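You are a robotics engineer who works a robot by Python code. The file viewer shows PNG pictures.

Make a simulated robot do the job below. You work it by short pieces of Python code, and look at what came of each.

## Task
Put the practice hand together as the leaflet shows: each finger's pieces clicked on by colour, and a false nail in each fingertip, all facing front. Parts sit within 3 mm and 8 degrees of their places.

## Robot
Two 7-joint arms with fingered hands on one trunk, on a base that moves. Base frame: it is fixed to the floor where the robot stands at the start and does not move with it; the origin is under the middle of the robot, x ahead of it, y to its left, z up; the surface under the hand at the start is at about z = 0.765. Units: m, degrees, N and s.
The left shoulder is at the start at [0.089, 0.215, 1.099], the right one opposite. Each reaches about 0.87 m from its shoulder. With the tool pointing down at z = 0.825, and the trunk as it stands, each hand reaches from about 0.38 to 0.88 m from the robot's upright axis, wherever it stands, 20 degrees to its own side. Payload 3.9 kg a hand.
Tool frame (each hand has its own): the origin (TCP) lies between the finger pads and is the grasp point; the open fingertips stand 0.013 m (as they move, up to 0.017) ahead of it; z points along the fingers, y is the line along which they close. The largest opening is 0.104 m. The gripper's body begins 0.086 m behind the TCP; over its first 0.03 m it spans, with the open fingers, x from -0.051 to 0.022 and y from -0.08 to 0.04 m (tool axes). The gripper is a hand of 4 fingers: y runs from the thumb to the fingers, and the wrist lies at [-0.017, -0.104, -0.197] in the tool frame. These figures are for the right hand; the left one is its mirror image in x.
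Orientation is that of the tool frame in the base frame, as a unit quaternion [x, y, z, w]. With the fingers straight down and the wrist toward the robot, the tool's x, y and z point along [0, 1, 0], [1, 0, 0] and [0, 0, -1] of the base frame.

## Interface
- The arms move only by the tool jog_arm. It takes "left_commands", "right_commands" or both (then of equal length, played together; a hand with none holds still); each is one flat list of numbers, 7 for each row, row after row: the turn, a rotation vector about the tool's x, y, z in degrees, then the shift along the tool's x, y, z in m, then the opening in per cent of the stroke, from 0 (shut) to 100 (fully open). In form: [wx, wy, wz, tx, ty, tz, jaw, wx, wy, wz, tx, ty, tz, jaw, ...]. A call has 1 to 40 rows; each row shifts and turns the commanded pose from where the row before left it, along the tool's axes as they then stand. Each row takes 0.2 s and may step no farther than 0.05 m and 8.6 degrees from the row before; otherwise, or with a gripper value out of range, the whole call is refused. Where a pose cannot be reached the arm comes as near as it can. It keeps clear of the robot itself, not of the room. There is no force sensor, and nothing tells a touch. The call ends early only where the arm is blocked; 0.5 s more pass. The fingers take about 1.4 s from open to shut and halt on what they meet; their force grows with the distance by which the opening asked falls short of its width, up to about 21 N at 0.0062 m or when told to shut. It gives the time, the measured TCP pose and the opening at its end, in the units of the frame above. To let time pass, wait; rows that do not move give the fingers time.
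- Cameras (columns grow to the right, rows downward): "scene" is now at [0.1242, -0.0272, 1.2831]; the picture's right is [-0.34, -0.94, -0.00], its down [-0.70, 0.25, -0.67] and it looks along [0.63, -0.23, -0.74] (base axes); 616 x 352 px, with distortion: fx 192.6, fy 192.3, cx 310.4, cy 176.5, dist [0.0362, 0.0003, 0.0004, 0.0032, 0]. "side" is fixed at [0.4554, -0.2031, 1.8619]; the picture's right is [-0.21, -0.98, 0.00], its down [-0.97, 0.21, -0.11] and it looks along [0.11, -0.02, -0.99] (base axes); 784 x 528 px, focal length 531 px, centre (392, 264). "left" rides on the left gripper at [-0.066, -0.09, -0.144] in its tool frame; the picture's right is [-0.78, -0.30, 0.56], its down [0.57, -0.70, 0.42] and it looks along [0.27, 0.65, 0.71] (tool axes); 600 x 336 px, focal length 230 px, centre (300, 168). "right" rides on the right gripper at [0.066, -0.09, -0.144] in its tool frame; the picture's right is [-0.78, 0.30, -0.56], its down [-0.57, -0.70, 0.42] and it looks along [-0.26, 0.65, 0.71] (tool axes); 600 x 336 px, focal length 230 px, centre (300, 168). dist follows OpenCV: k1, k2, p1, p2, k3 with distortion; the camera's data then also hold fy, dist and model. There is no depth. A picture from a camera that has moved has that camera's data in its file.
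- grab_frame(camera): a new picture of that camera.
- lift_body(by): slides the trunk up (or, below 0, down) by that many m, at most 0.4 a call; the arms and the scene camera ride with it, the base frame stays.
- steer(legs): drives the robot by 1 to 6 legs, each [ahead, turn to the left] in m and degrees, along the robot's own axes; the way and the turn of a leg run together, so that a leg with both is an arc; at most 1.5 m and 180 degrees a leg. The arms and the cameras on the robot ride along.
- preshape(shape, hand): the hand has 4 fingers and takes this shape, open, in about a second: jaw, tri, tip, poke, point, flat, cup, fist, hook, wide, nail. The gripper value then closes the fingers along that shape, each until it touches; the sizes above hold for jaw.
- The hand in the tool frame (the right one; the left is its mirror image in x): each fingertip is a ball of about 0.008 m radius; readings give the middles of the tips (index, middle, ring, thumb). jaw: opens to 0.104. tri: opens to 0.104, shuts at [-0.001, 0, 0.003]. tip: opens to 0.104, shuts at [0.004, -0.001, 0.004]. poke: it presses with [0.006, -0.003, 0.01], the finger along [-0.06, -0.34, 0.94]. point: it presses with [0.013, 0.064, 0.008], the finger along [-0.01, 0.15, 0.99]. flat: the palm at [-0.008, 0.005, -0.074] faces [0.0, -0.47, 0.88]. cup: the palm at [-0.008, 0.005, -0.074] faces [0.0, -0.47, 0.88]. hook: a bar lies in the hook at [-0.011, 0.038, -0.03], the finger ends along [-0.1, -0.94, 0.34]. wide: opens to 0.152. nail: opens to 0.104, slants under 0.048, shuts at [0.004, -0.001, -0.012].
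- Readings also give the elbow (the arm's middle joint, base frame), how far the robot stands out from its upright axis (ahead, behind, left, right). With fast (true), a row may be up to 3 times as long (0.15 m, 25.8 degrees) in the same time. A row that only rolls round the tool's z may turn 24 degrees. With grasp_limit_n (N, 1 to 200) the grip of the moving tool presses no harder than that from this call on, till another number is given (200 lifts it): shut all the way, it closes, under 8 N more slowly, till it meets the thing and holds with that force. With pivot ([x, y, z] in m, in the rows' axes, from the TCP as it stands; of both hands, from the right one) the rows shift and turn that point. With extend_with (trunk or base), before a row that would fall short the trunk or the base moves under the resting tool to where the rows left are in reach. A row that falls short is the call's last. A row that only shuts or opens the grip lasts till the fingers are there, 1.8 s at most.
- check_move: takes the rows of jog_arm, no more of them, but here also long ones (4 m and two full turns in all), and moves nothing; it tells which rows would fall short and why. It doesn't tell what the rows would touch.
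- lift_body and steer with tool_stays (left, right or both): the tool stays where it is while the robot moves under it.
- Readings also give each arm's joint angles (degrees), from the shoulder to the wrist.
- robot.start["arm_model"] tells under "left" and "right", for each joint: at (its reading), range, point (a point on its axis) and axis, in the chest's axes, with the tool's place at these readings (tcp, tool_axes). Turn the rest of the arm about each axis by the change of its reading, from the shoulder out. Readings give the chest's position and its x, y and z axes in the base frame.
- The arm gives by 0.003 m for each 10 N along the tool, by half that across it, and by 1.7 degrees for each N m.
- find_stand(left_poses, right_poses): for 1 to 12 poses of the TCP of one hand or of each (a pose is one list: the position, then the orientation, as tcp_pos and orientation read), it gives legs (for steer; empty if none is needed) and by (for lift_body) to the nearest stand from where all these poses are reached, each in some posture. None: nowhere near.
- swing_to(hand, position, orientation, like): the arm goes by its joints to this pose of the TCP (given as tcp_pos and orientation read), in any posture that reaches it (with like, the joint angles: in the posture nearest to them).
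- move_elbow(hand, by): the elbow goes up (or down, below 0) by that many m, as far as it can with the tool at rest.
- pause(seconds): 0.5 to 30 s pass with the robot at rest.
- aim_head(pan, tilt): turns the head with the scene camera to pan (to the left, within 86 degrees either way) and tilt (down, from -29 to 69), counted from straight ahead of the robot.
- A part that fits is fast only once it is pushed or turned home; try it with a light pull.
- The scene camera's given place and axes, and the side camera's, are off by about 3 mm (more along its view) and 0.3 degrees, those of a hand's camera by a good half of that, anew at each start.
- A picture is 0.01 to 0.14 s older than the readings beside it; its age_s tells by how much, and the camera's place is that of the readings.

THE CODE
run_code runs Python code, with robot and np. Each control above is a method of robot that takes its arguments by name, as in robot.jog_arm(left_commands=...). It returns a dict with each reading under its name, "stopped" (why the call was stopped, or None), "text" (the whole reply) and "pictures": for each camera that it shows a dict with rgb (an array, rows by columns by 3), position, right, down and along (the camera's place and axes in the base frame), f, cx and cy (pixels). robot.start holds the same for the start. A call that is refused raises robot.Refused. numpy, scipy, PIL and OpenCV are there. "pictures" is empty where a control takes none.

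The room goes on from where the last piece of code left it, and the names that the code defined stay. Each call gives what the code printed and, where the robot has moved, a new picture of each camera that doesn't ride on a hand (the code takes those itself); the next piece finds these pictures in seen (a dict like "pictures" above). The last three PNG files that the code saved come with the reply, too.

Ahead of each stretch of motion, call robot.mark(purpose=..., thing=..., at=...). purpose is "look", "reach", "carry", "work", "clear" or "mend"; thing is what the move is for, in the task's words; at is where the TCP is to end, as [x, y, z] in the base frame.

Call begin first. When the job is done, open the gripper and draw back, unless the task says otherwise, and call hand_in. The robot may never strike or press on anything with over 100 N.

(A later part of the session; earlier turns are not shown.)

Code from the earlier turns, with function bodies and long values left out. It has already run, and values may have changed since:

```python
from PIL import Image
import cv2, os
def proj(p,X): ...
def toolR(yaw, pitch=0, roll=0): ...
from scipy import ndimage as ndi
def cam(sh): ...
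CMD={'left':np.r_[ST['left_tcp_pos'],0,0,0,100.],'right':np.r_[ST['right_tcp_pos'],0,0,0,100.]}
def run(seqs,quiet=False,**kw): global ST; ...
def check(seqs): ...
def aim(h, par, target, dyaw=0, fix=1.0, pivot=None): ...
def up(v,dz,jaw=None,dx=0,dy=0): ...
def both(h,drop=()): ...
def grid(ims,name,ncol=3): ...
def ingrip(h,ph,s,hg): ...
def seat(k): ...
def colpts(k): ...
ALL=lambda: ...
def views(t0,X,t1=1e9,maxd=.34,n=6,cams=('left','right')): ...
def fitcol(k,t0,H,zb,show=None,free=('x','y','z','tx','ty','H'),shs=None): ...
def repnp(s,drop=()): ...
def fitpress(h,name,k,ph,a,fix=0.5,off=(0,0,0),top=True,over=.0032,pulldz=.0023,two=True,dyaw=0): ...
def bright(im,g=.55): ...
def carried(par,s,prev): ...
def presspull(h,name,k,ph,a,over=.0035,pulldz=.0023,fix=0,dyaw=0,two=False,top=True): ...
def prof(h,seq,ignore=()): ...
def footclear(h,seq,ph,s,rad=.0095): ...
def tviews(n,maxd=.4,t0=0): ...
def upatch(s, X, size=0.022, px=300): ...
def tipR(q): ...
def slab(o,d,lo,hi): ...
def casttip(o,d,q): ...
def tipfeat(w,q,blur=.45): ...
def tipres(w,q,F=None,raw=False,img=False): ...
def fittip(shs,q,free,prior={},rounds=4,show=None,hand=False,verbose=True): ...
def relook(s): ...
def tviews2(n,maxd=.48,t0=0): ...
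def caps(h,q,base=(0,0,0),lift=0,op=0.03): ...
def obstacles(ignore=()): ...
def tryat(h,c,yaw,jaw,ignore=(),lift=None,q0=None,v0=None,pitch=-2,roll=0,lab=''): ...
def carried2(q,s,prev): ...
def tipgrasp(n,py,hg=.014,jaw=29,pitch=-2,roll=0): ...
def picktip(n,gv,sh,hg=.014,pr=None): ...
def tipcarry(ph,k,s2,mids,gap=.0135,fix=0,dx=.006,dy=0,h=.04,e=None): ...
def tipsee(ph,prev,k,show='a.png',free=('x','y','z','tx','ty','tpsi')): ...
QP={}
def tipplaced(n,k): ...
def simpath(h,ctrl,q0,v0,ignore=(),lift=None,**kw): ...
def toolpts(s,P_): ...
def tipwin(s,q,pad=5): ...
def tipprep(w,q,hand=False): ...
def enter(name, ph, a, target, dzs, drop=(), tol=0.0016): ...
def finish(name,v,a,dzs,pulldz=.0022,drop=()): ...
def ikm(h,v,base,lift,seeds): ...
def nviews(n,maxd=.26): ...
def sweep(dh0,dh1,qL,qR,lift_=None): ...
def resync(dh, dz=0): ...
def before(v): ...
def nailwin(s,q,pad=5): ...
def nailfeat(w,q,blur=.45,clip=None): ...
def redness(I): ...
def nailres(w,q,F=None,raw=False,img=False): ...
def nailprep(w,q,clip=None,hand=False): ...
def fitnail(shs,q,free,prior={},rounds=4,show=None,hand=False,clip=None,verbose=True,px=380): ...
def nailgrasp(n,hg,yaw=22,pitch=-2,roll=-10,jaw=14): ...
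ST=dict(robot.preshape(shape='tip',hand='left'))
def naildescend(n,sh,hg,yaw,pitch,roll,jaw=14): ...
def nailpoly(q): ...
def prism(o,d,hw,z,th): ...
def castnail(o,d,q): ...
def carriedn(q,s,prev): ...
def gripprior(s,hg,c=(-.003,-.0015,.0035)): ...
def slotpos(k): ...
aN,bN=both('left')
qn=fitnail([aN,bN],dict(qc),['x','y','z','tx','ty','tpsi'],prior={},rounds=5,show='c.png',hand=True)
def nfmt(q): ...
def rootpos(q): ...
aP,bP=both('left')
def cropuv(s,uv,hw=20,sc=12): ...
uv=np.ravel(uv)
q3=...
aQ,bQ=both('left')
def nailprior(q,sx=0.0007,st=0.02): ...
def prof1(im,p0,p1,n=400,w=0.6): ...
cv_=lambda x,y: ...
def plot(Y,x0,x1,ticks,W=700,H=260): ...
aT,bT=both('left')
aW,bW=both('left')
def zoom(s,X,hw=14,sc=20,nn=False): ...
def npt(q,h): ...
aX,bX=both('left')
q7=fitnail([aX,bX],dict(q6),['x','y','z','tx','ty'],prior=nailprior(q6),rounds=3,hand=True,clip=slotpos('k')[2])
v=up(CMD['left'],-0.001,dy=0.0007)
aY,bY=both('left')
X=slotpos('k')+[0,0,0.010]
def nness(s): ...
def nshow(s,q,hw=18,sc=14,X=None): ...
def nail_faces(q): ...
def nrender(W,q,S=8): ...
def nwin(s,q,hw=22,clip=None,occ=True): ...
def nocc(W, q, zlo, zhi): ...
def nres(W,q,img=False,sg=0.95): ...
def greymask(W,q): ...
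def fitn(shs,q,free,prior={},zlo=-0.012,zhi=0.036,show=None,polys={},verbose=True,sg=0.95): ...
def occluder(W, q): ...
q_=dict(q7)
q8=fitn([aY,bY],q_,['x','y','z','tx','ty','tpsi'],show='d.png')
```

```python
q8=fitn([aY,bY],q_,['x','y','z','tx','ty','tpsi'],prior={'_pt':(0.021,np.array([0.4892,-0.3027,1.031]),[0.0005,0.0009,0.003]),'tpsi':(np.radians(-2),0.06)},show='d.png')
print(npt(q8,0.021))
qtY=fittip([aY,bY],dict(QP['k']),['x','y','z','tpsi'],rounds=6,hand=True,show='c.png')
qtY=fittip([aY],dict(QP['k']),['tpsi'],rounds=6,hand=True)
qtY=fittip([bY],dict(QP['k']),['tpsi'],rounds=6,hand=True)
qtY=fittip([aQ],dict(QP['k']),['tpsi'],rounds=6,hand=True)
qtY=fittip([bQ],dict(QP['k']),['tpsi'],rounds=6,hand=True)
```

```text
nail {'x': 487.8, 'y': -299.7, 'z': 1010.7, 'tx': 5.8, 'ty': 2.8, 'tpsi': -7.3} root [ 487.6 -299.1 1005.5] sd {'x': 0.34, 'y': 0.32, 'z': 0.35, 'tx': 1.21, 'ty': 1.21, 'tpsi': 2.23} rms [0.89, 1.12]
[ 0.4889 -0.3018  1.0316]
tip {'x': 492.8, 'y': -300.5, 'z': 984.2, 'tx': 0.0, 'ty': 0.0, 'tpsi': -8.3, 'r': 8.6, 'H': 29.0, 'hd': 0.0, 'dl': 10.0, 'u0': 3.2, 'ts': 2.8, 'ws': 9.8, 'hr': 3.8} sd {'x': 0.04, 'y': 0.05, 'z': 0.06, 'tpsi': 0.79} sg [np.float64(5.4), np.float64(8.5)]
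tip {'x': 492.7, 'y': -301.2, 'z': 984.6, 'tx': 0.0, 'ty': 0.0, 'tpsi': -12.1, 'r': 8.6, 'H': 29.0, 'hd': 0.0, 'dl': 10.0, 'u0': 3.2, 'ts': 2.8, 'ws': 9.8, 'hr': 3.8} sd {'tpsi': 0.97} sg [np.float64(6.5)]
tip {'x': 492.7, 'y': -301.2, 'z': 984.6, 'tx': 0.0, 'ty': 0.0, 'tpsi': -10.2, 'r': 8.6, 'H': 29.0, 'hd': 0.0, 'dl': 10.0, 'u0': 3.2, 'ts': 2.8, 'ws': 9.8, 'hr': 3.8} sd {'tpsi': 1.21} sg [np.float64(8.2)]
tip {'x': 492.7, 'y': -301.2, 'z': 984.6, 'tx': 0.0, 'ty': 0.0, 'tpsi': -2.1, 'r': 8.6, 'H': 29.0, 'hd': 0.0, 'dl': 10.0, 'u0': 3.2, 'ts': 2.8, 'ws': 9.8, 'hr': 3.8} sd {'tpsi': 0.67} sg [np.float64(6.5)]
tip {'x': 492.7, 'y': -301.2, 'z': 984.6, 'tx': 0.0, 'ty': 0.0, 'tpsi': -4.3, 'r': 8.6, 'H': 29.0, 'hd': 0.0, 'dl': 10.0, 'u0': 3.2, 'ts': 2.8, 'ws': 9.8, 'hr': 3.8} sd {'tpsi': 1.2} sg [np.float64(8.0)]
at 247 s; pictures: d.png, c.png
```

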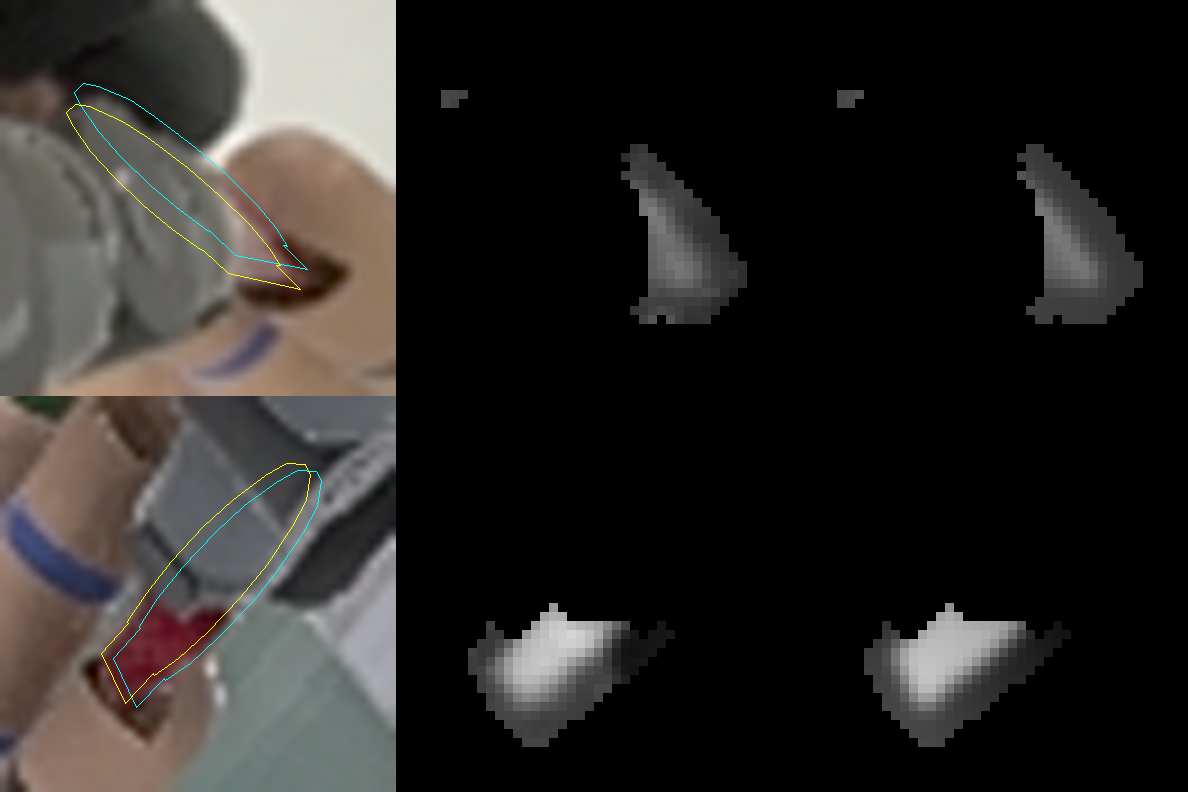

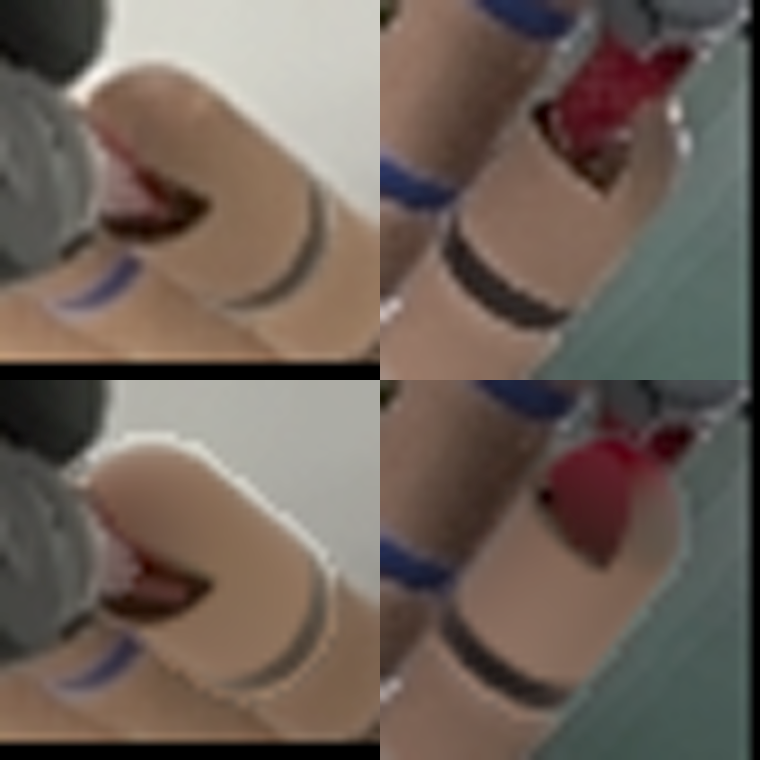

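```python
QP['k']['tpsi']=np.radians(-9.5); QP['k']['y']=-0.3010
sp=slotpos('k'); print(sp)
q8['tcp']=aY['t'].copy(); q8['x']-=0.0002; q8['y']-=0.0003
v=aim('left',q8,sp+[0.0002,0,0.0068],dyaw=-1.5,fix=0.75); print(v, CMD['left'])
c0=CMD['left'].copy()
prof('left',[v,up(v,-0.007)])
robot.mark(purpose='carry',thing='false nail for the little finger',at=[float(x) for x in v[:3]])
run({'left':[c0+(v-c0)*0.5,v]})
aZ,bZ=both('left')
qc=carriedn(q8,aZ,aY); print(nfmt(qc),np.round(rootpos(qc)*1e3,1))
q9=fitn([aZ,bZ],qc,['x','y','z','tx','ty','tpsi'],prior={'_pt':(0.021,npt(qc,0.021),[0.0005,0.0007,0.001]),'tpsi':(qc['tpsi'],0.05)},show='c.png')
X=slotpos('k')+[0,0,0.003]
grid([upatch(s,X,size=0.018,px=600) for s in [aZ,bZ]],'d.png',2)
```

```text
[ 0.4882 -0.3002  1.0036]
[ 0.4876 -0.2998  1.0325 30.5299 -8.4958 -5.8022  0.    ] [ 0.4877 -0.3014  1.0329 32.     -9.     -1.      0.    ]
6:r1 0:r1 | joint margin 19
t 247.6 chest [0.1127, -0.0399, 1.2243]
left cmd [0.4876, -0.2998, 1.0325, 30.5299, -8.4958, -5.8022, 0.0] meas-cmd mm [-0.8 -0.3  2.8] deg [ 0.09  0.43 -0.1 ] w 0.0 q [122.6, 25.8, -108.7, 96.8, -83.4, 94.5, -27.5]
   tips [[-0.0068, 0.0036, 0.0043], [0.0108, -0.0032, -0.0551], [0.0302, -0.0065, -0.0625], [0.0007, -0.0088, 0.0027]]
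left 9 marks left tcp [ 0.4867 -0.299   1.0346] d [0.02 0.06 0.08] [-0.3  0.4 -1.2] vision-cmd [-0.8  0.8  2.1] [ 0.    0.45 -0.23]
right 15 marks right tcp [ 0.4491 -0.4222  1.0018] d [ 0.06 -0.    0.06] [-0.3 -1.4 -0.3] vision-cmd [ 1.7 -0.2  1.5] [-0.19 -0.03 -0.02]
{'x': 487.4, 'y': -300.5, 'z': 1010.4, 'tx': 1.6, 'ty': 1.1, 'tpsi': -8.8} [ 487.3 -300.3 1005.2]
nail {'x': 488.2, 'y': -300.2, 'z': 1010.2, 'tx': -1.9, 'ty': -2.3, 'tpsi': -7.0} root [ 488.5 -300.4 1005. ] sd {'x': 0.3, 'y': 0.28, 'z': 0.31, 'tx': 1.11, 'ty': 0.84, 'tpsi': 1.8} rms [1.27, 0.97]
at 248 s; pictures: scene, side, c.png, d.png
```

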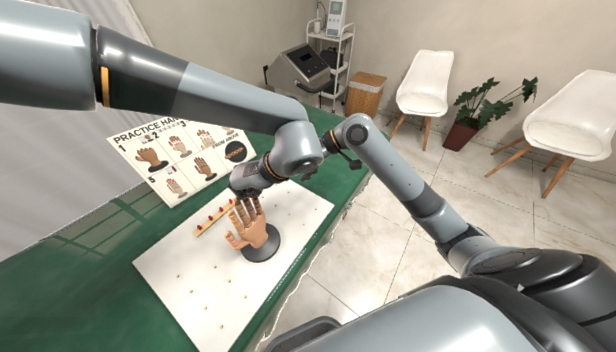

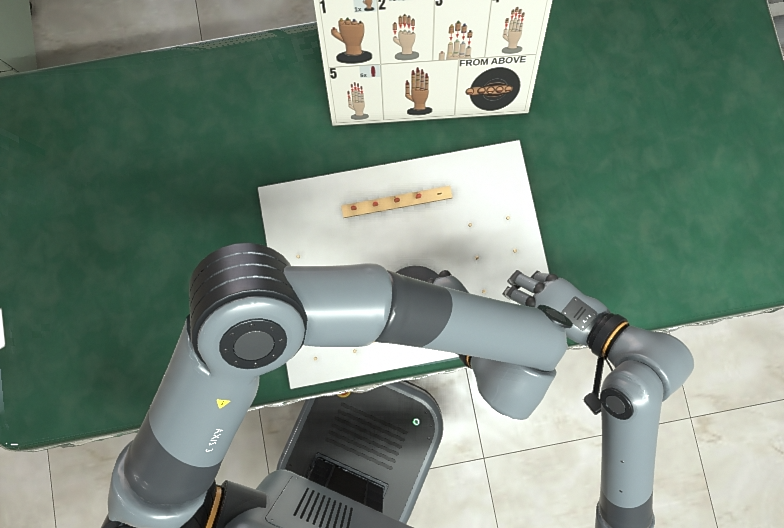

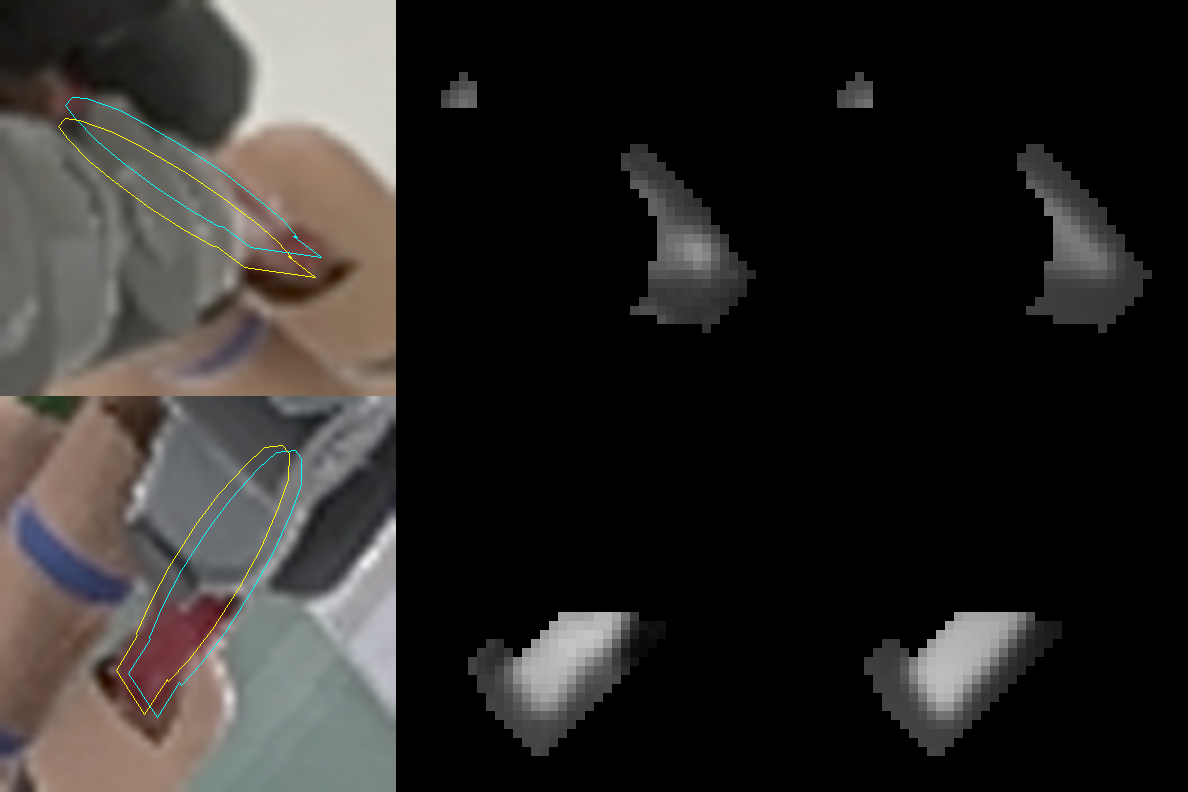

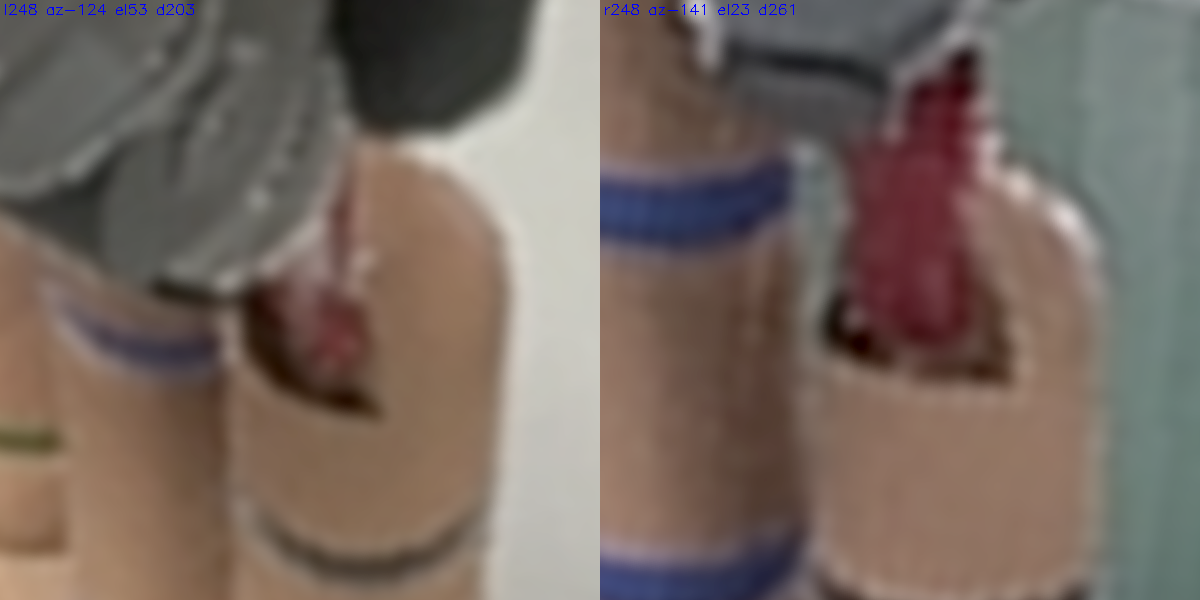

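```python
def shiftat(s0,s1,X,hw=10):
    u=np.ravel(proj(cam(s0),X)); u0,v0=int(round(u[0])),int(round(u[1]))
    g=lambda s:cv2.GaussianBlur(cv2.cvtColor(np.array(s['p']['rgb']),cv2.COLOR_RGB2GRAY).astype(np.float32),(0,0),0.8)
    A=g(s0)[v0-hw:v0+hw,u0-hw:u0+hw]; B_=g(s1)[v0-hw-6:v0+hw+6,u0-hw-6:u0+hw+6]
    M=np.array([[1,0,6],[0,1,6]],np.float32)
    cc,M=cv2.findTransformECC(A,B_,M,cv2.MOTION_TRANSLATION,(3,100,1e-6),None,1)
    return np.round(M[:,2]-6,2),round(cc,3)
for nm_,X in [('k band',[0.4927,-0.301,0.978]),('b band',[0.4933,-0.277,1.0]),('g band',[0.494,-0.253,1.012]),('y',[0.494,-0.229,1.0]),('base',[0.49,-0.25,0.80]),('rack',[0.698,-0.27,0.79])]:
    print(nm_,[shiftat(bN,s,np.array(X)) for s in [bY,bZ]])
X=np.array([0.495,-0.265,1.05])
grid([upatch(s,X,size=0.05,px=600) for s in [bY,bZ]],'d.png',2)
```

```text
k band [(array([-0.1 , -0.15], dtype=float32), 0.984), (array([-0.05, -0.05], dtype=float32), 0.972)]
b band [(array([-0.37, -0.04], dtype=float32), 0.949), (array([-0.38,  0.11], dtype=float32), 0.942)]
g band [(array([-0.09, -0.03], dtype=float32), 0.972), (array([-0.22, -0.03], dtype=float32), 0.964)]
y [(array([-0.02,  0.02], dtype=float32), 0.999), (array([-0.07,  0.06], dtype=float32), 0.986)]
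base [(array([-0.01, -0.01], dtype=float32), 0.997), (array([-0.01, -0.09], dtype=float32), 0.991)]
rack [(array([-0.01,  0.01], dtype=float32), 0.998), (array([0.01, 0.06], dtype=float32), 0.998)]
at 248 s; pictures: d.png
```

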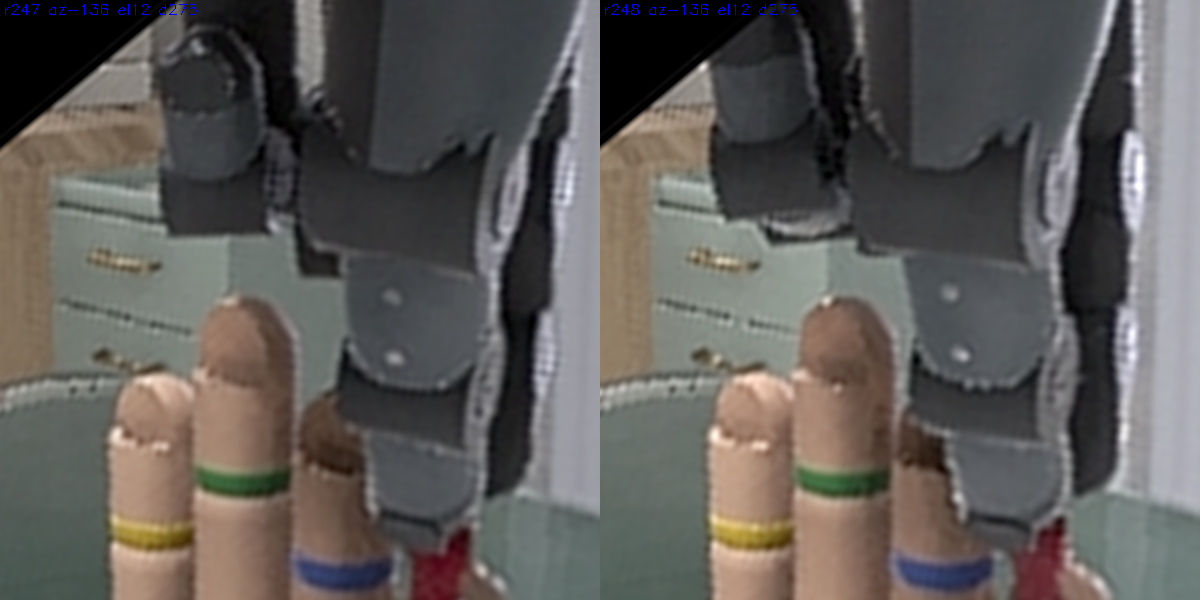

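```python
v=CMD['left'].copy()
robot.mark(purpose='work',thing='false nail for the little finger: slide into its slot',at=[float(v[0]),float(v[1]),float(v[2]-0.0055)])
run({'left':[up(v,-d,dx=0.0002) for d in [0.001,0.0025,0.004,0.0055]]})
a1,b1=both('left')
print('hand moved',np.round((a1['t']-aZ['t'])*1e3,1))
qc=carriedn(q9,a1,aZ); print(nfmt(qc),np.round(rootpos(qc)*1e3,1))
X=slotpos('k')+[0,0,0.003]
grid([upatch(s,X,size=0.018,px=600) for s in [a1,b1]],'d.png',2)
Image.fromarray(np.hstack([cropuv(s,uv) for s in [aY,aZ,a1]])).save('c.png')
for s in [a1,b1]: qtY=fittip([s],dict(QP['k']),['tpsi'],rounds=6,hand=True)
```

```text
t 248.7 chest [0.1126, -0.04, 1.2243]
left cmd [0.4878, -0.2998, 1.027, 30.5299, -8.4958, -5.8022, 0.0] meas-cmd mm [ 1.6  0.8 -0.3] deg [-0.33  0.13 -0.2 ] w 0.0 q [122.0, 25.3, -109.1, 96.9, -84.1, 93.9, -26.5]
   tips [[-0.0068, 0.0036, 0.0043], [0.011, -0.0018, -0.0572], [0.0302, -0.0045, -0.0648], [0.0007, -0.0088, 0.0027]]
left 9 marks left tcp [ 0.4874 -0.2995  1.0278] d [ 0.06 -0.01  0.02] [-0.6 -0.1 -0.2] vision-cmd [-0.4  0.3  0.7] [-0.31  0.15 -0.23]
right 15 marks right tcp [ 0.4491 -0.4223  1.0016] d [ 0.06 -0.01  0.07] [-0.4 -1.3 -0.3] vision-cmd [ 1.7 -0.2  1.3] [-0.2  -0.03 -0.02]
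hand moved [ 0.6 -0.5 -6.9]
{'x': 489.0, 'y': -300.9, 'z': 1003.4, 'tx': -2.2, 'ty': -2.6, 'tpsi': -7.0} [ 489.2 -301.1  998.2]
tip {'x': 492.7, 'y': -301.0, 'z': 984.6, 'tx': 0.0, 'ty': 0.0, 'tpsi': -8.9, 'r': 8.6, 'H': 29.0, 'hd': 0.0, 'dl': 10.0, 'u0': 3.2, 'ts': 2.8, 'ws': 9.8, 'hr': 3.8} sd {'tpsi': 0.57} sg [np.float64(4.6)]
tip {'x': 492.7, 'y': -301.0, 'z': 984.6, 'tx': 0.0, 'ty': 0.0, 'tpsi': -8.3, 'r': 8.6, 'H': 29.0, 'hd': 0.0, 'dl': 10.0, 'u0': 3.2, 'ts': 2.8, 'ws': 9.8, 'hr': 3.8} sd {'tpsi': 1.29} sg [np.float64(8.7)]
at 249 s; pictures: scene, side, d.png, c.png
```

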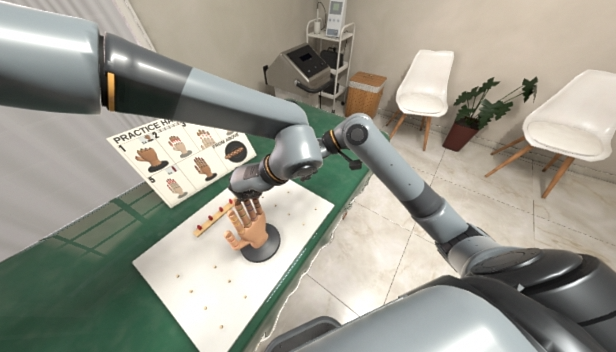

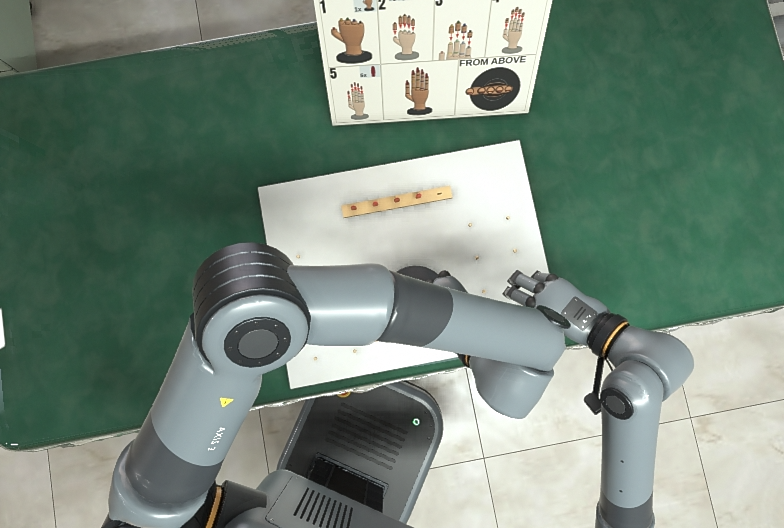

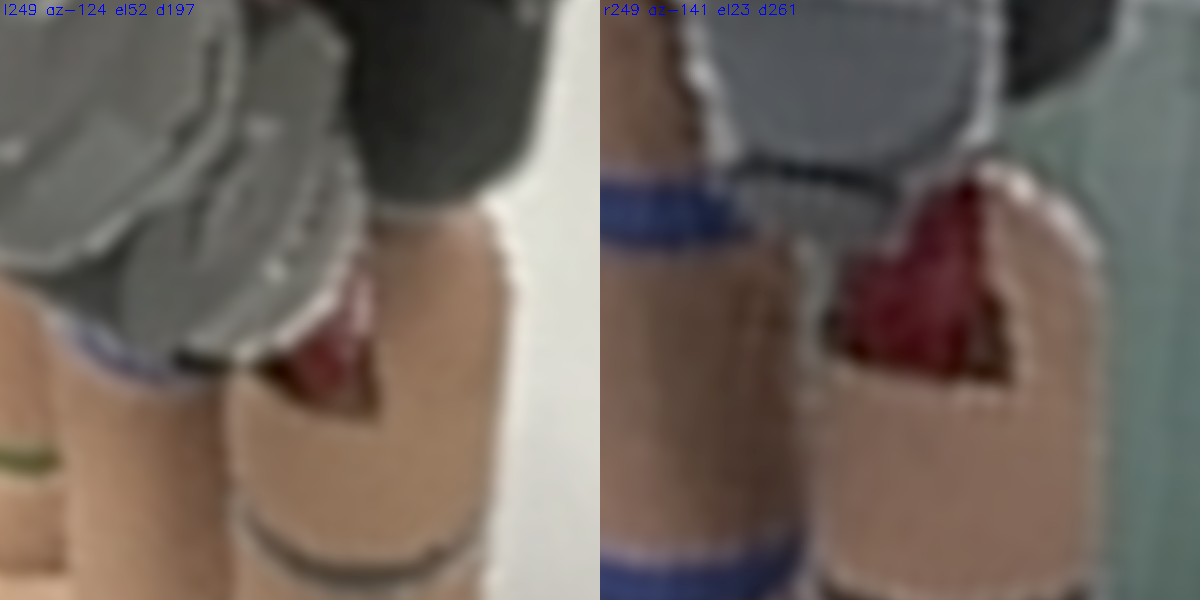

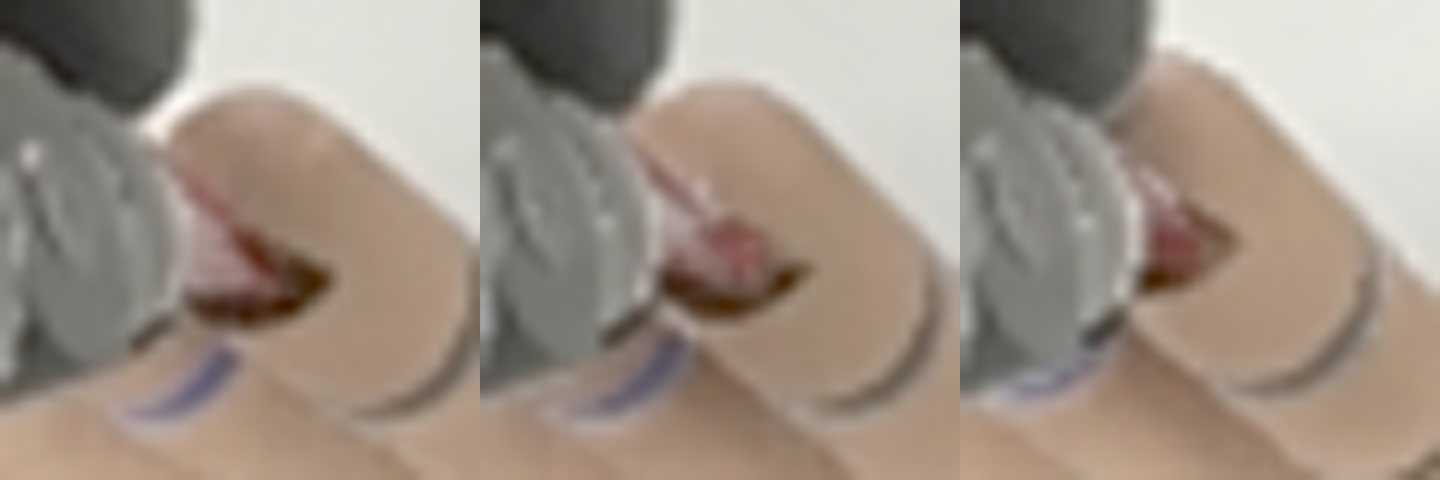

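```python
def turnabout(v,c,deg):
    w=np.array(v,float).copy(); a=np.radians(deg); d=w[:2]-c
    w[:2]=c+np.array([[np.cos(a),-np.sin(a)],[np.sin(a),np.cos(a)]])@d; w[3]+=deg; return w
v=CMD['left'].copy(); cax=np.array([0.4915,-0.3008])
rows=[turnabout(v,cax,d) for d in [2.5,6,9.5,13]]
print(check({'left':rows})); prof('left',rows)
robot.mark(purpose='mend',thing="little fingertip: turn it back to face front",at=[float(x) for x in rows[-1][:3]])
run({'left':rows})
a2,b2=both('left')
X=slotpos('k')+[0,0,0.003]
grid([upatch(s,X,size=0.018,px=600) for s in [a2,b2]],'d.png',2)
Image.fromarray(np.hstack([cropuv(s,uv) for s in [aZ,a1,a2]])).save('c.png')
for s in [a2,b2]: qtY=fittip([s],dict(QP['k']),['tpsi'],rounds=6,hand=True)
qtY=fittip([a2,b2],dict(QP['k']),['x','y','z','tpsi'],rounds=6,hand=True)
```

```text
['every row is in reach']
None
2:r1 3:r1 5:r1 4:i2 | joint margin 16
t 250.0 chest [0.1126, -0.0399, 1.2243]
left cmd [0.4877, -0.3007, 1.027, 43.5299, -8.4958, -5.8022, 0.0] meas-cmd mm [-0.7  0.4  0.7] deg [-0.15  0.16 -0.46] w 0.0 q [119.8, 22.4, -109.3, 89.4, -77.8, 99.0, -20.8]
   tips [[-0.0068, 0.0036, 0.0043], [0.011, -0.0018, -0.0572], [0.0302, -0.0045, -0.0648], [0.0004, -0.008, 0.0019]]
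left 8 marks left tcp [ 0.4875 -0.3007  1.0279] d [-0.01 -0.04  0.02] [-0.3  1.   0.9] vision-cmd [-0.2 -0.   0.9] [-0.19  0.22 -0.37]
right 15 marks right tcp [ 0.4491 -0.4224  1.0016] d [ 0.05 -0.01  0.08] [-0.4 -1.3 -0.2] vision-cmd [ 1.7 -0.3  1.3] [-0.19 -0.01 -0.03]
tip {'x': 492.7, 'y': -301.0, 'z': 984.6, 'tx': 0.0, 'ty': 0.0, 'tpsi': -9.5, 'r': 8.6, 'H': 29.0, 'hd': 0.0, 'dl': 10.0, 'u0': 3.2, 'ts': 2.8, 'ws': 9.8, 'hr': 3.8} sd {'tpsi': 0.8} sg [np.float64(5.2)]
tip {'x': 492.7, 'y': -301.0, 'z': 984.6, 'tx': 0.0, 'ty': 0.0, 'tpsi': -9.2, 'r': 8.6, 'H': 29.0, 'hd': 0.0, 'dl': 10.0, 'u0': 3.2, 'ts': 2.8, 'ws': 9.8, 'hr': 3.8} sd {'tpsi': 1.53} sg [np.float64(8.0)]
tip {'x': 493.2, 'y': -300.8, 'z': 984.2, 'tx': 0.0, 'ty': 0.0, 'tpsi': -10.0, 'r': 8.6, 'H': 29.0, 'hd': 0.0, 'dl': 10.0, 'u0': 3.2, 'ts': 2.8, 'ws': 9.8, 'hr': 3.8} sd {'x': 0.03, 'y': 0.04, 'z': 0.05, 'tpsi': 0.65} sg [np.float64(5.2), np.float64(7.9)]
at 250 s; pictures: scene, side, d.png, c.png
```

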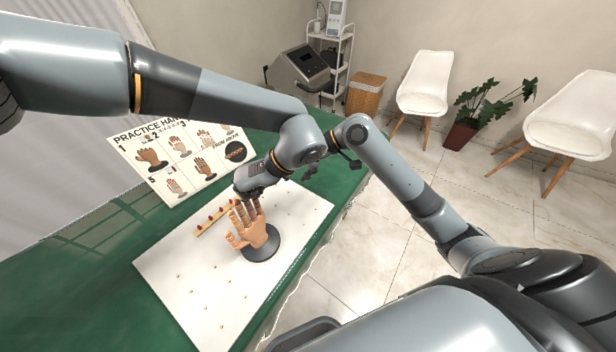

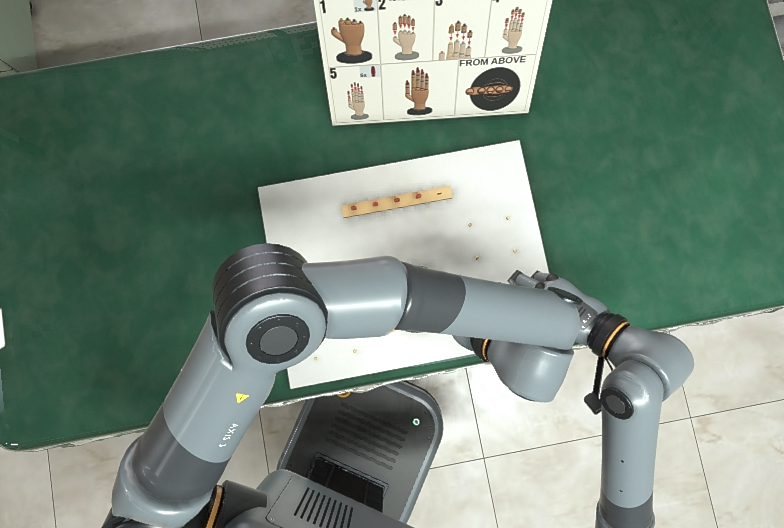

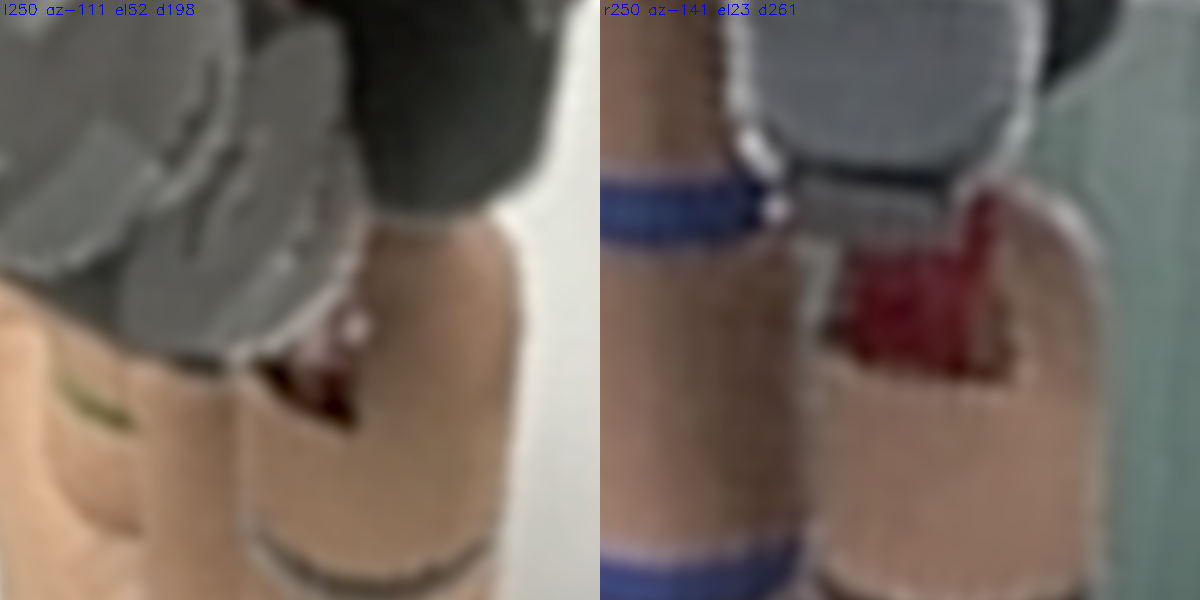

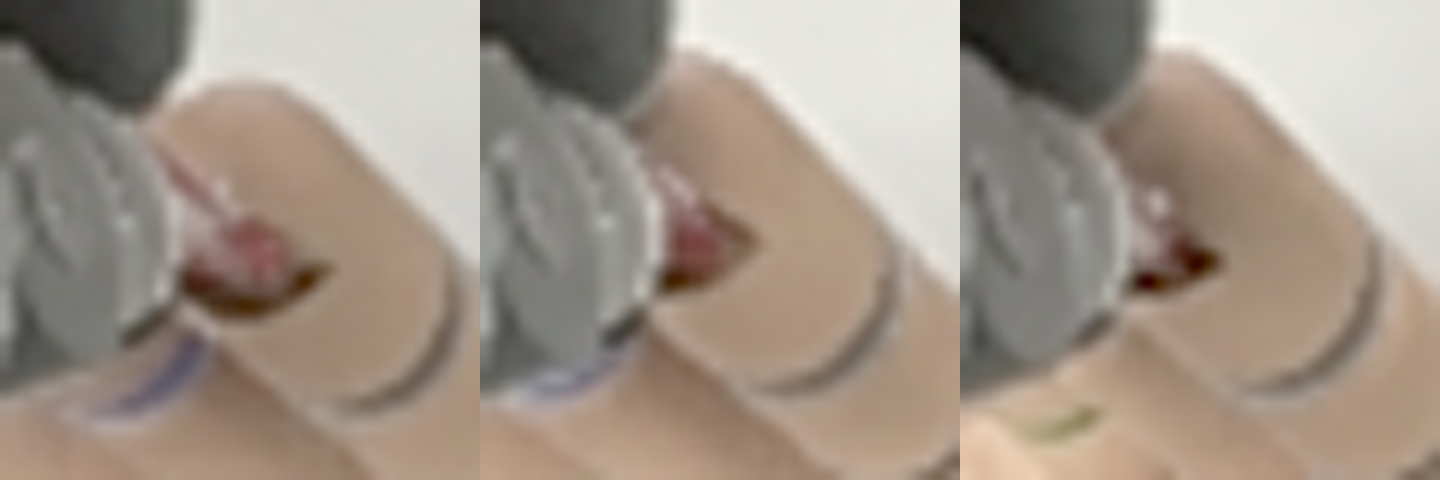

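```python
def drawball(s,C_,r,img,u0,sc,col):
    c=cam(s); u=np.ravel(proj(c,C_)); o=np.array(s['p']['position']); d=(C_-o)/np.linalg.norm(C_-o)
    e1=np.cross(d,[0,0,1]); e1/=np.linalg.norm(e1); e2=np.cross(d,e1); th=np.linspace(0,2*np.pi,40)[:,None]
    U=proj(c,C_+r*(np.cos(th)*e1+np.sin(th)*e2)); cv2.polylines(img,[np.round((U-u0+0.5)*sc-0.5).astype(np.int32)],True,col,1)
ims=[]
for sa,sb in [(aX,bX),(aW,bW),(aT,bT)]:
    tips=[sa['t']+sa['R']@np.array(p) for p in sa['st']['left_fingertips']]
    col=[]
    for s in (sa,sb):
        u=np.ravel(proj(cam(s),(tips[0]+tips[3])/2)); u0=np.round(u).astype(int)-30
        img=cv2.resize(np.array(bright(np.array(s['p']['rgb'])[u0[1]:u0[1]+60,u0[0]:u0[0]+60],0.6)),None,fx=8,fy=8,interpolation=cv2.INTER_CUBIC)
        drawball(s,tips[0],0.008,img,u0,8,(255,255,0)); drawball(s,tips[3],0.008,img,u0,8,(0,255,255)); col.append(img)
    ims.append(np.vstack(col))
Image.fromarray(np.hstack(ims)).save('c.png')
```

```text
at 250 s; pictures: c.png
```

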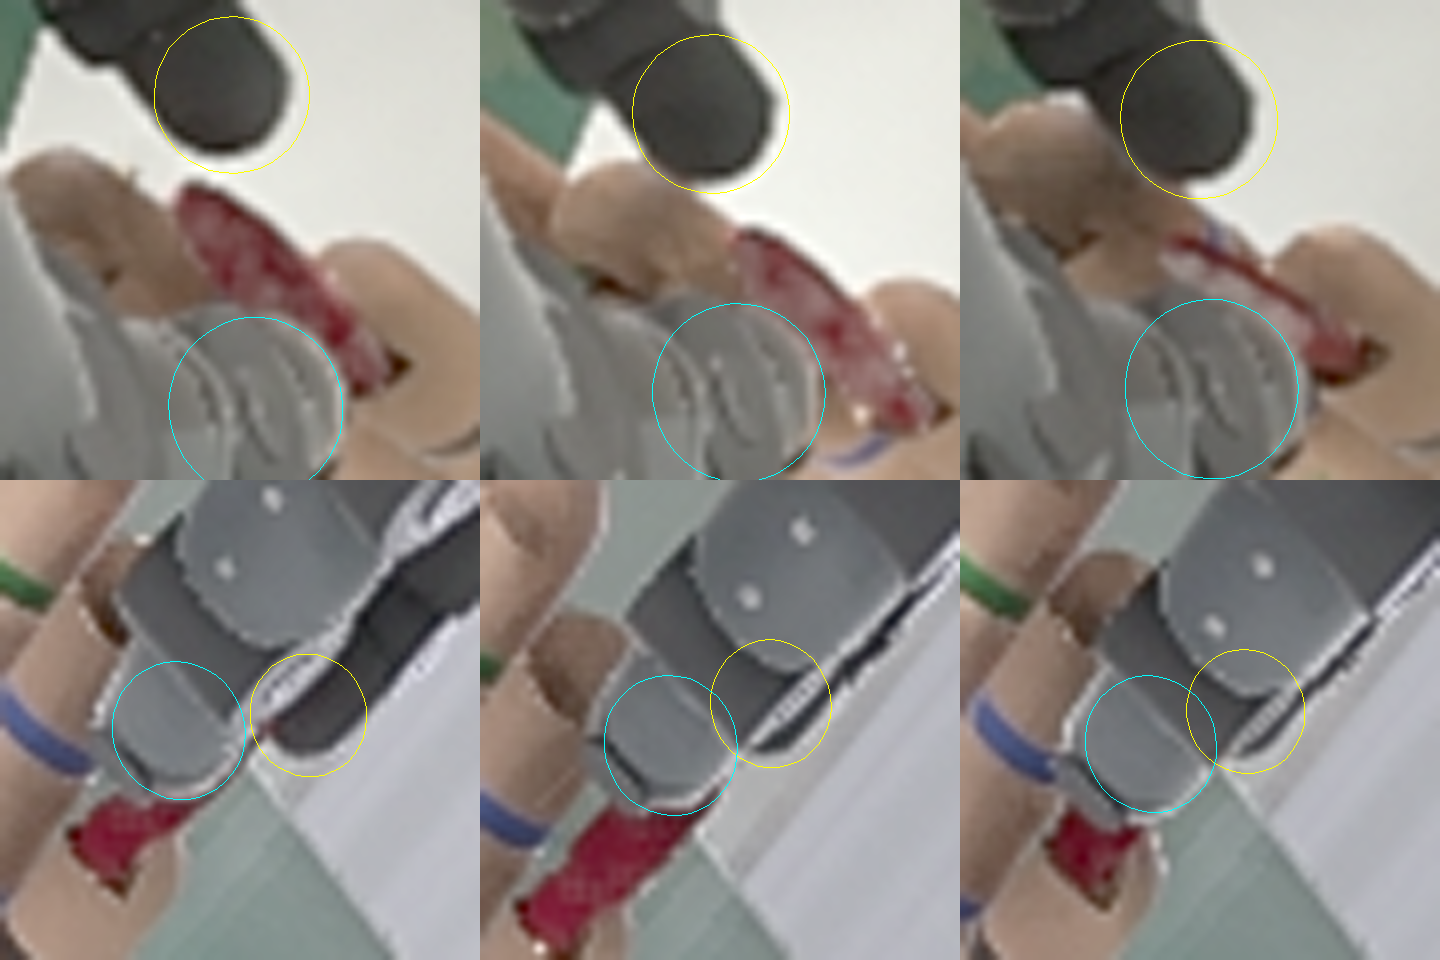

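```python
IDX=np.array([-0.0080,0.0131,0.0038])   # index ball centre in the tool frame at jaw 12
def overtop(top,yaw,pit,rol,gap,jaw=12,off=np.array([-0.0003,0.0004,0.0015])):
    p=top+[0,0,0.006+gap]-toolR(yaw,pit,rol)@IDX-off
    return np.array([*p,yaw,pit,rol,jaw])
v=CMD['left'].copy()
r1_=[turnabout(v,np.array([0.4885,-0.3003]),-d) for d in [4,8]]
vo=r1_[-1].copy(); vo[6]=12
top=slotpos('k')+[0.0003,0,0.0295]
vh=overtop(top,vo[3],vo[4],-3,0.003); print(vh)
m1=up(vo,0.006); m2=up(vo,0.0145); m2[:2]+=(vh-vo)[:2]*0.15; m3=vh+(vo-vh)*np.array([.35,.35,-0.05,0,0,.3,0])
rows=r1_+[vo,m1,m2,m3,vh]
prof('left',rows)
robot.mark(purpose='work',thing='false nail for the little finger: press home from above',at=[float(x) for x in vh[:3]])
run({'left':rows})
a3,b3=both('left')
tips=[a3['t']+a3['R']@np.array(p) for p in ST['left_fingertips']]; print(np.round(tips[0]*1e3,1),np.round((a3['t']+a3['R']@IDX)*1e3,1))
q_=dict(q9); sp=slotpos('k'); q_.update(x=sp[0],y=sp[1],z=sp[2],tx=0,ty=0,tpsi=np.radians(-8))
q10=fitn([a3,b3],q_,['x','y','z','tx','ty','tpsi'],prior={'x':(sp[0],0.0004),'y':(sp[1],0.0007),'tpsi':(np.radians(-9),0.07)},zlo=0.003,show='c.png')
print('top',np.round(npt(q10,0.03)*1e3,1))
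X=slotpos('k')+[0,0,0.02]
grid([upatch(s,X,size=0.03,px=600) for s in [a3,b3]],'d.png',2)
```

```text
[ 0.4731 -0.3019  1.042  35.5299 -8.4958 -3.     12.    ]
4:i2 4:r1 4:r1 5:r1 8:i3 9:i3 7:i2 | joint margin 16
t 252.5 chest [0.1119, -0.04, 1.2237]
left cmd [0.4731, -0.3019, 1.042, 35.5299, -8.4958, -3.0, 12.0] meas-cmd mm [-1.1  0.6  1.4] deg [-0.33  0.07 -0.19] w 0.0142 q [123.0, 23.3, -108.0, 92.6, -78.1, 98.3, -26.9]
   tips [[-0.0081, 0.013, 0.0038], [0.0112, -0.0034, -0.0462], [0.0306, -0.0071, -0.0544], [-0.0001, -0.0162, 0.0018]]
left 7 marks left tcp [ 0.4718 -0.3015  1.0434] d [-0.   -0.    0.01] [-0.3  0.1 -0.2] vision-cmd [-1.3  0.5  1.4] [-0.3   0.01 -0.22]
right 15 marks right tcp [ 0.4492 -0.4223  1.0017] d [ 0.05 -0.02  0.07] [-0.3 -1.3 -0.2] vision-cmd [ 1.8 -0.3  1.4] [-0.2  -0.   -0.03]
[ 487.5 -300.4 1041.9] [ 487.5 -300.3 1041.9]
nail {'x': 488.8, 'y': -300.2, 'z': 1007.2, 'tx': -2.9, 'ty': -5.4, 'tpsi': -2.8} root [ 489.3 -300.5 1002. ] sd {'x': 0.3, 'y': 0.37, 'z': 1.08, 'tx': 2.03, 'ty': 1.31, 'tpsi': 1.47} rms [1.12, 1.34]
top [ 486.  -298.7 1037. ]
at 253 s; pictures: scene, side, c.png, d.png
```

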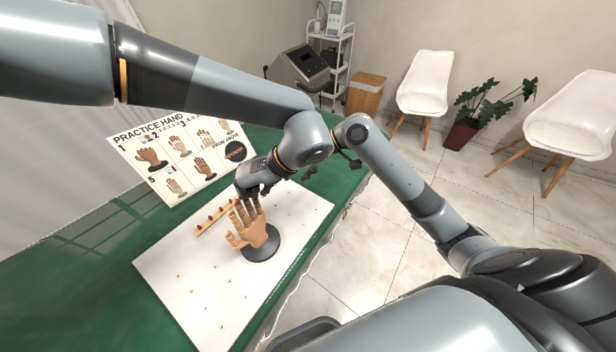

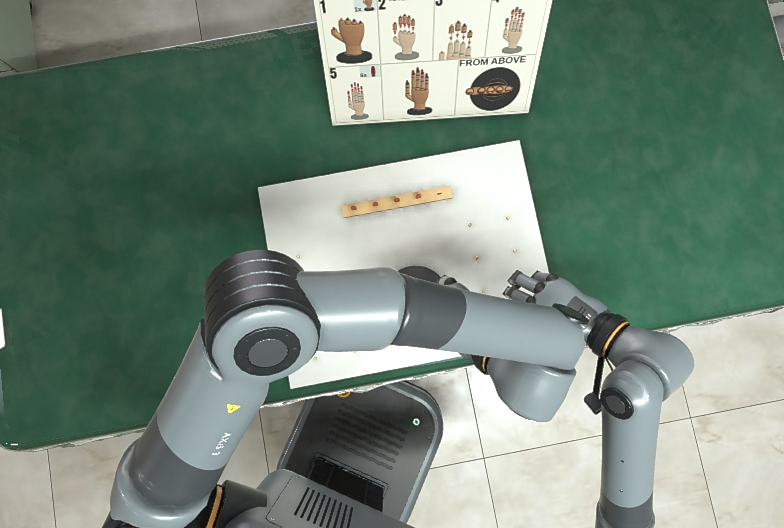

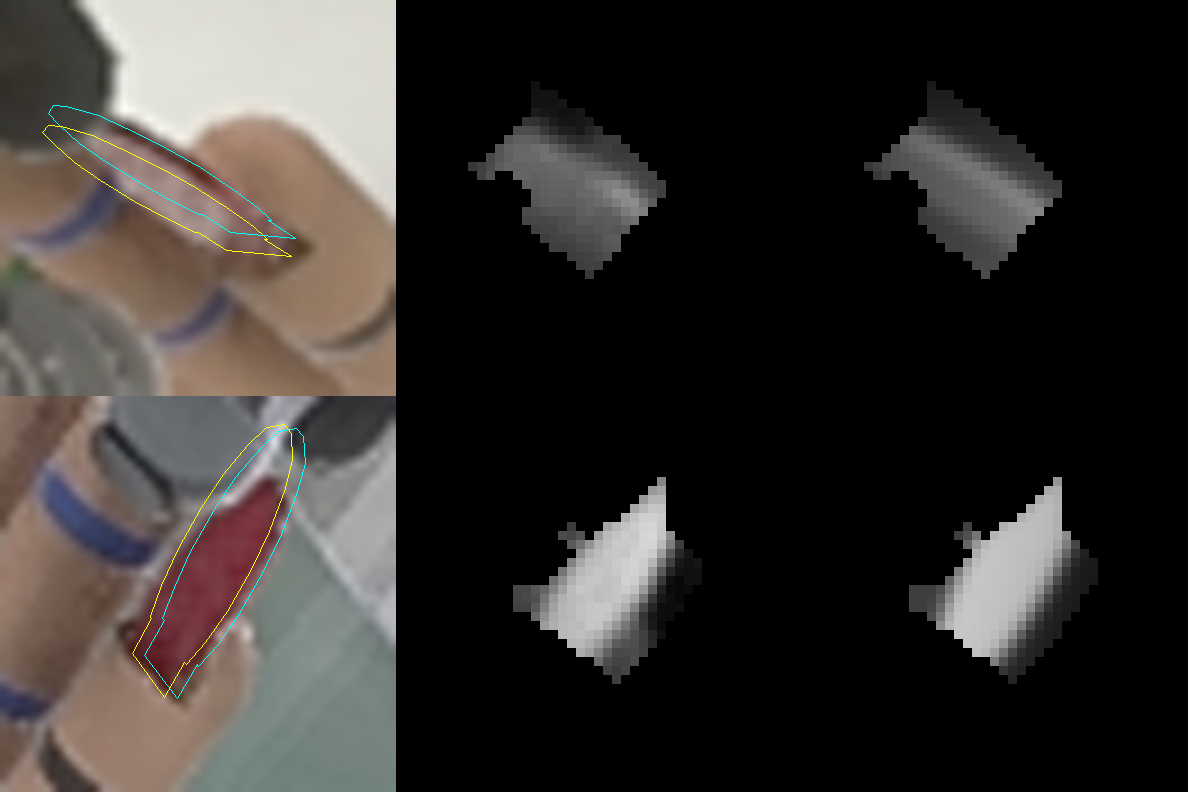

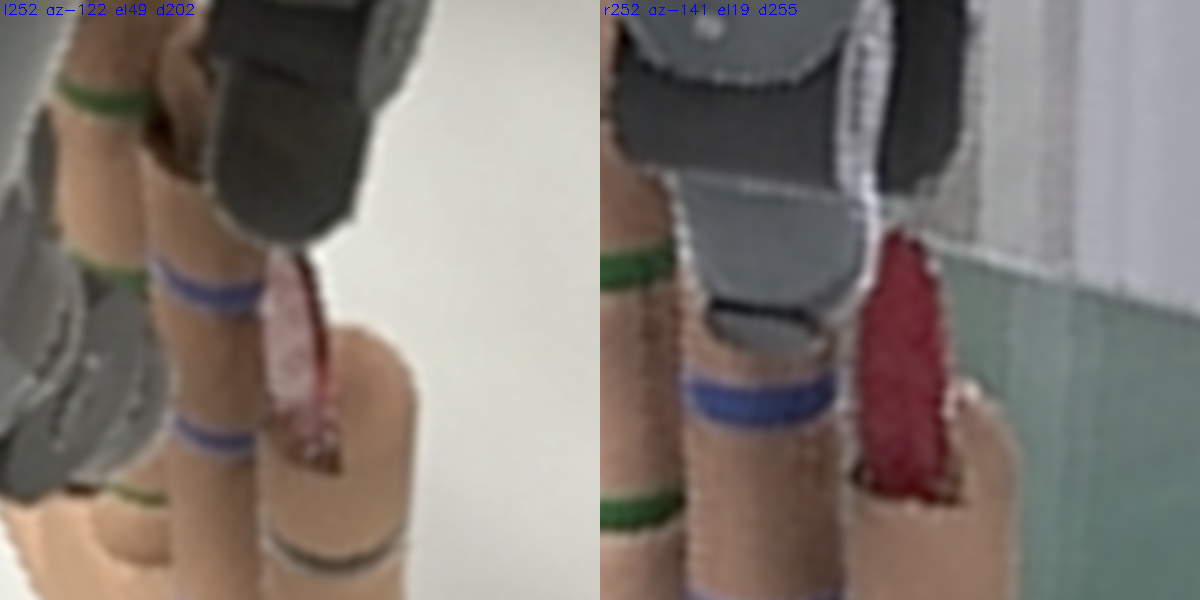

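```python
v=up(CMD['left'],0,dx=0.0004)
robot.mark(purpose='work',thing='false nail for the little finger: press home from above',at=[float(v[0]),float(v[1]),float(v[2]-0.005)])
run({'left':[up(v,-d) for d in [0.0022,0.0044,0.0064,0.0084]]})
a4,b4=both('left')
print('hand moved',np.round((a4['t']-a3['t'])*1e3,1))
tips=[a4['t']+a4['R']@np.array(p) for p in ST['left_fingertips']]; print(np.round(tips[0]*1e3,1))
X=slotpos('k')+[0,0,0.02]
grid([upatch(s,X,size=0.03,px=600) for s in [a4,b4]],'d.png',2)
for nm_,X in [('k band',[0.4927,-0.301,0.978]),('y',[0.494,-0.229,1.0])]: print(nm_,shiftat(b3,b4,np.array(X)))
```

```text
t 253.8 chest [0.1106, -0.0393, 1.2232]
left cmd [0.4735, -0.3019, 1.0336, 35.5299, -8.4958, -3.0, 12.0] meas-cmd mm [-0.4  0.4  4.4] deg [-0.44 -0.4  -0.11] w 0.016 q [122.4, 22.6, -108.3, 92.2, -78.6, 98.0, -26.5]
   tips [[-0.0081, 0.013, 0.0038], [0.0112, -0.0034, -0.0462], [0.0306, -0.0071, -0.0544], [-0.0001, -0.0162, 0.0018]]
left 7 marks left tcp [ 0.4731 -0.3022  1.0377] d [-0.01 -0.03  0.05] [-0.5  0.3 -0. ] vision-cmd [-0.4 -0.3  4.2] [-0.39 -0.27 -0.17]
right 15 marks right tcp [ 0.449  -0.422   1.0019] d [0.03 0.03 0.03] [-0.6 -1.3  0.2] vision-cmd [1.6 0.1 1.6] [-0.21  0.   -0.02]
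hand moved [ 1.3 -0.8 -5.6]
[ 488.7 -301.2 1036.4]
k band (array([0.2 , 0.29], dtype=float32), 0.98)
y (array([0.43, 0.47], dtype=float32), 0.988)
at 254 s; pictures: scene, side, d.png
```

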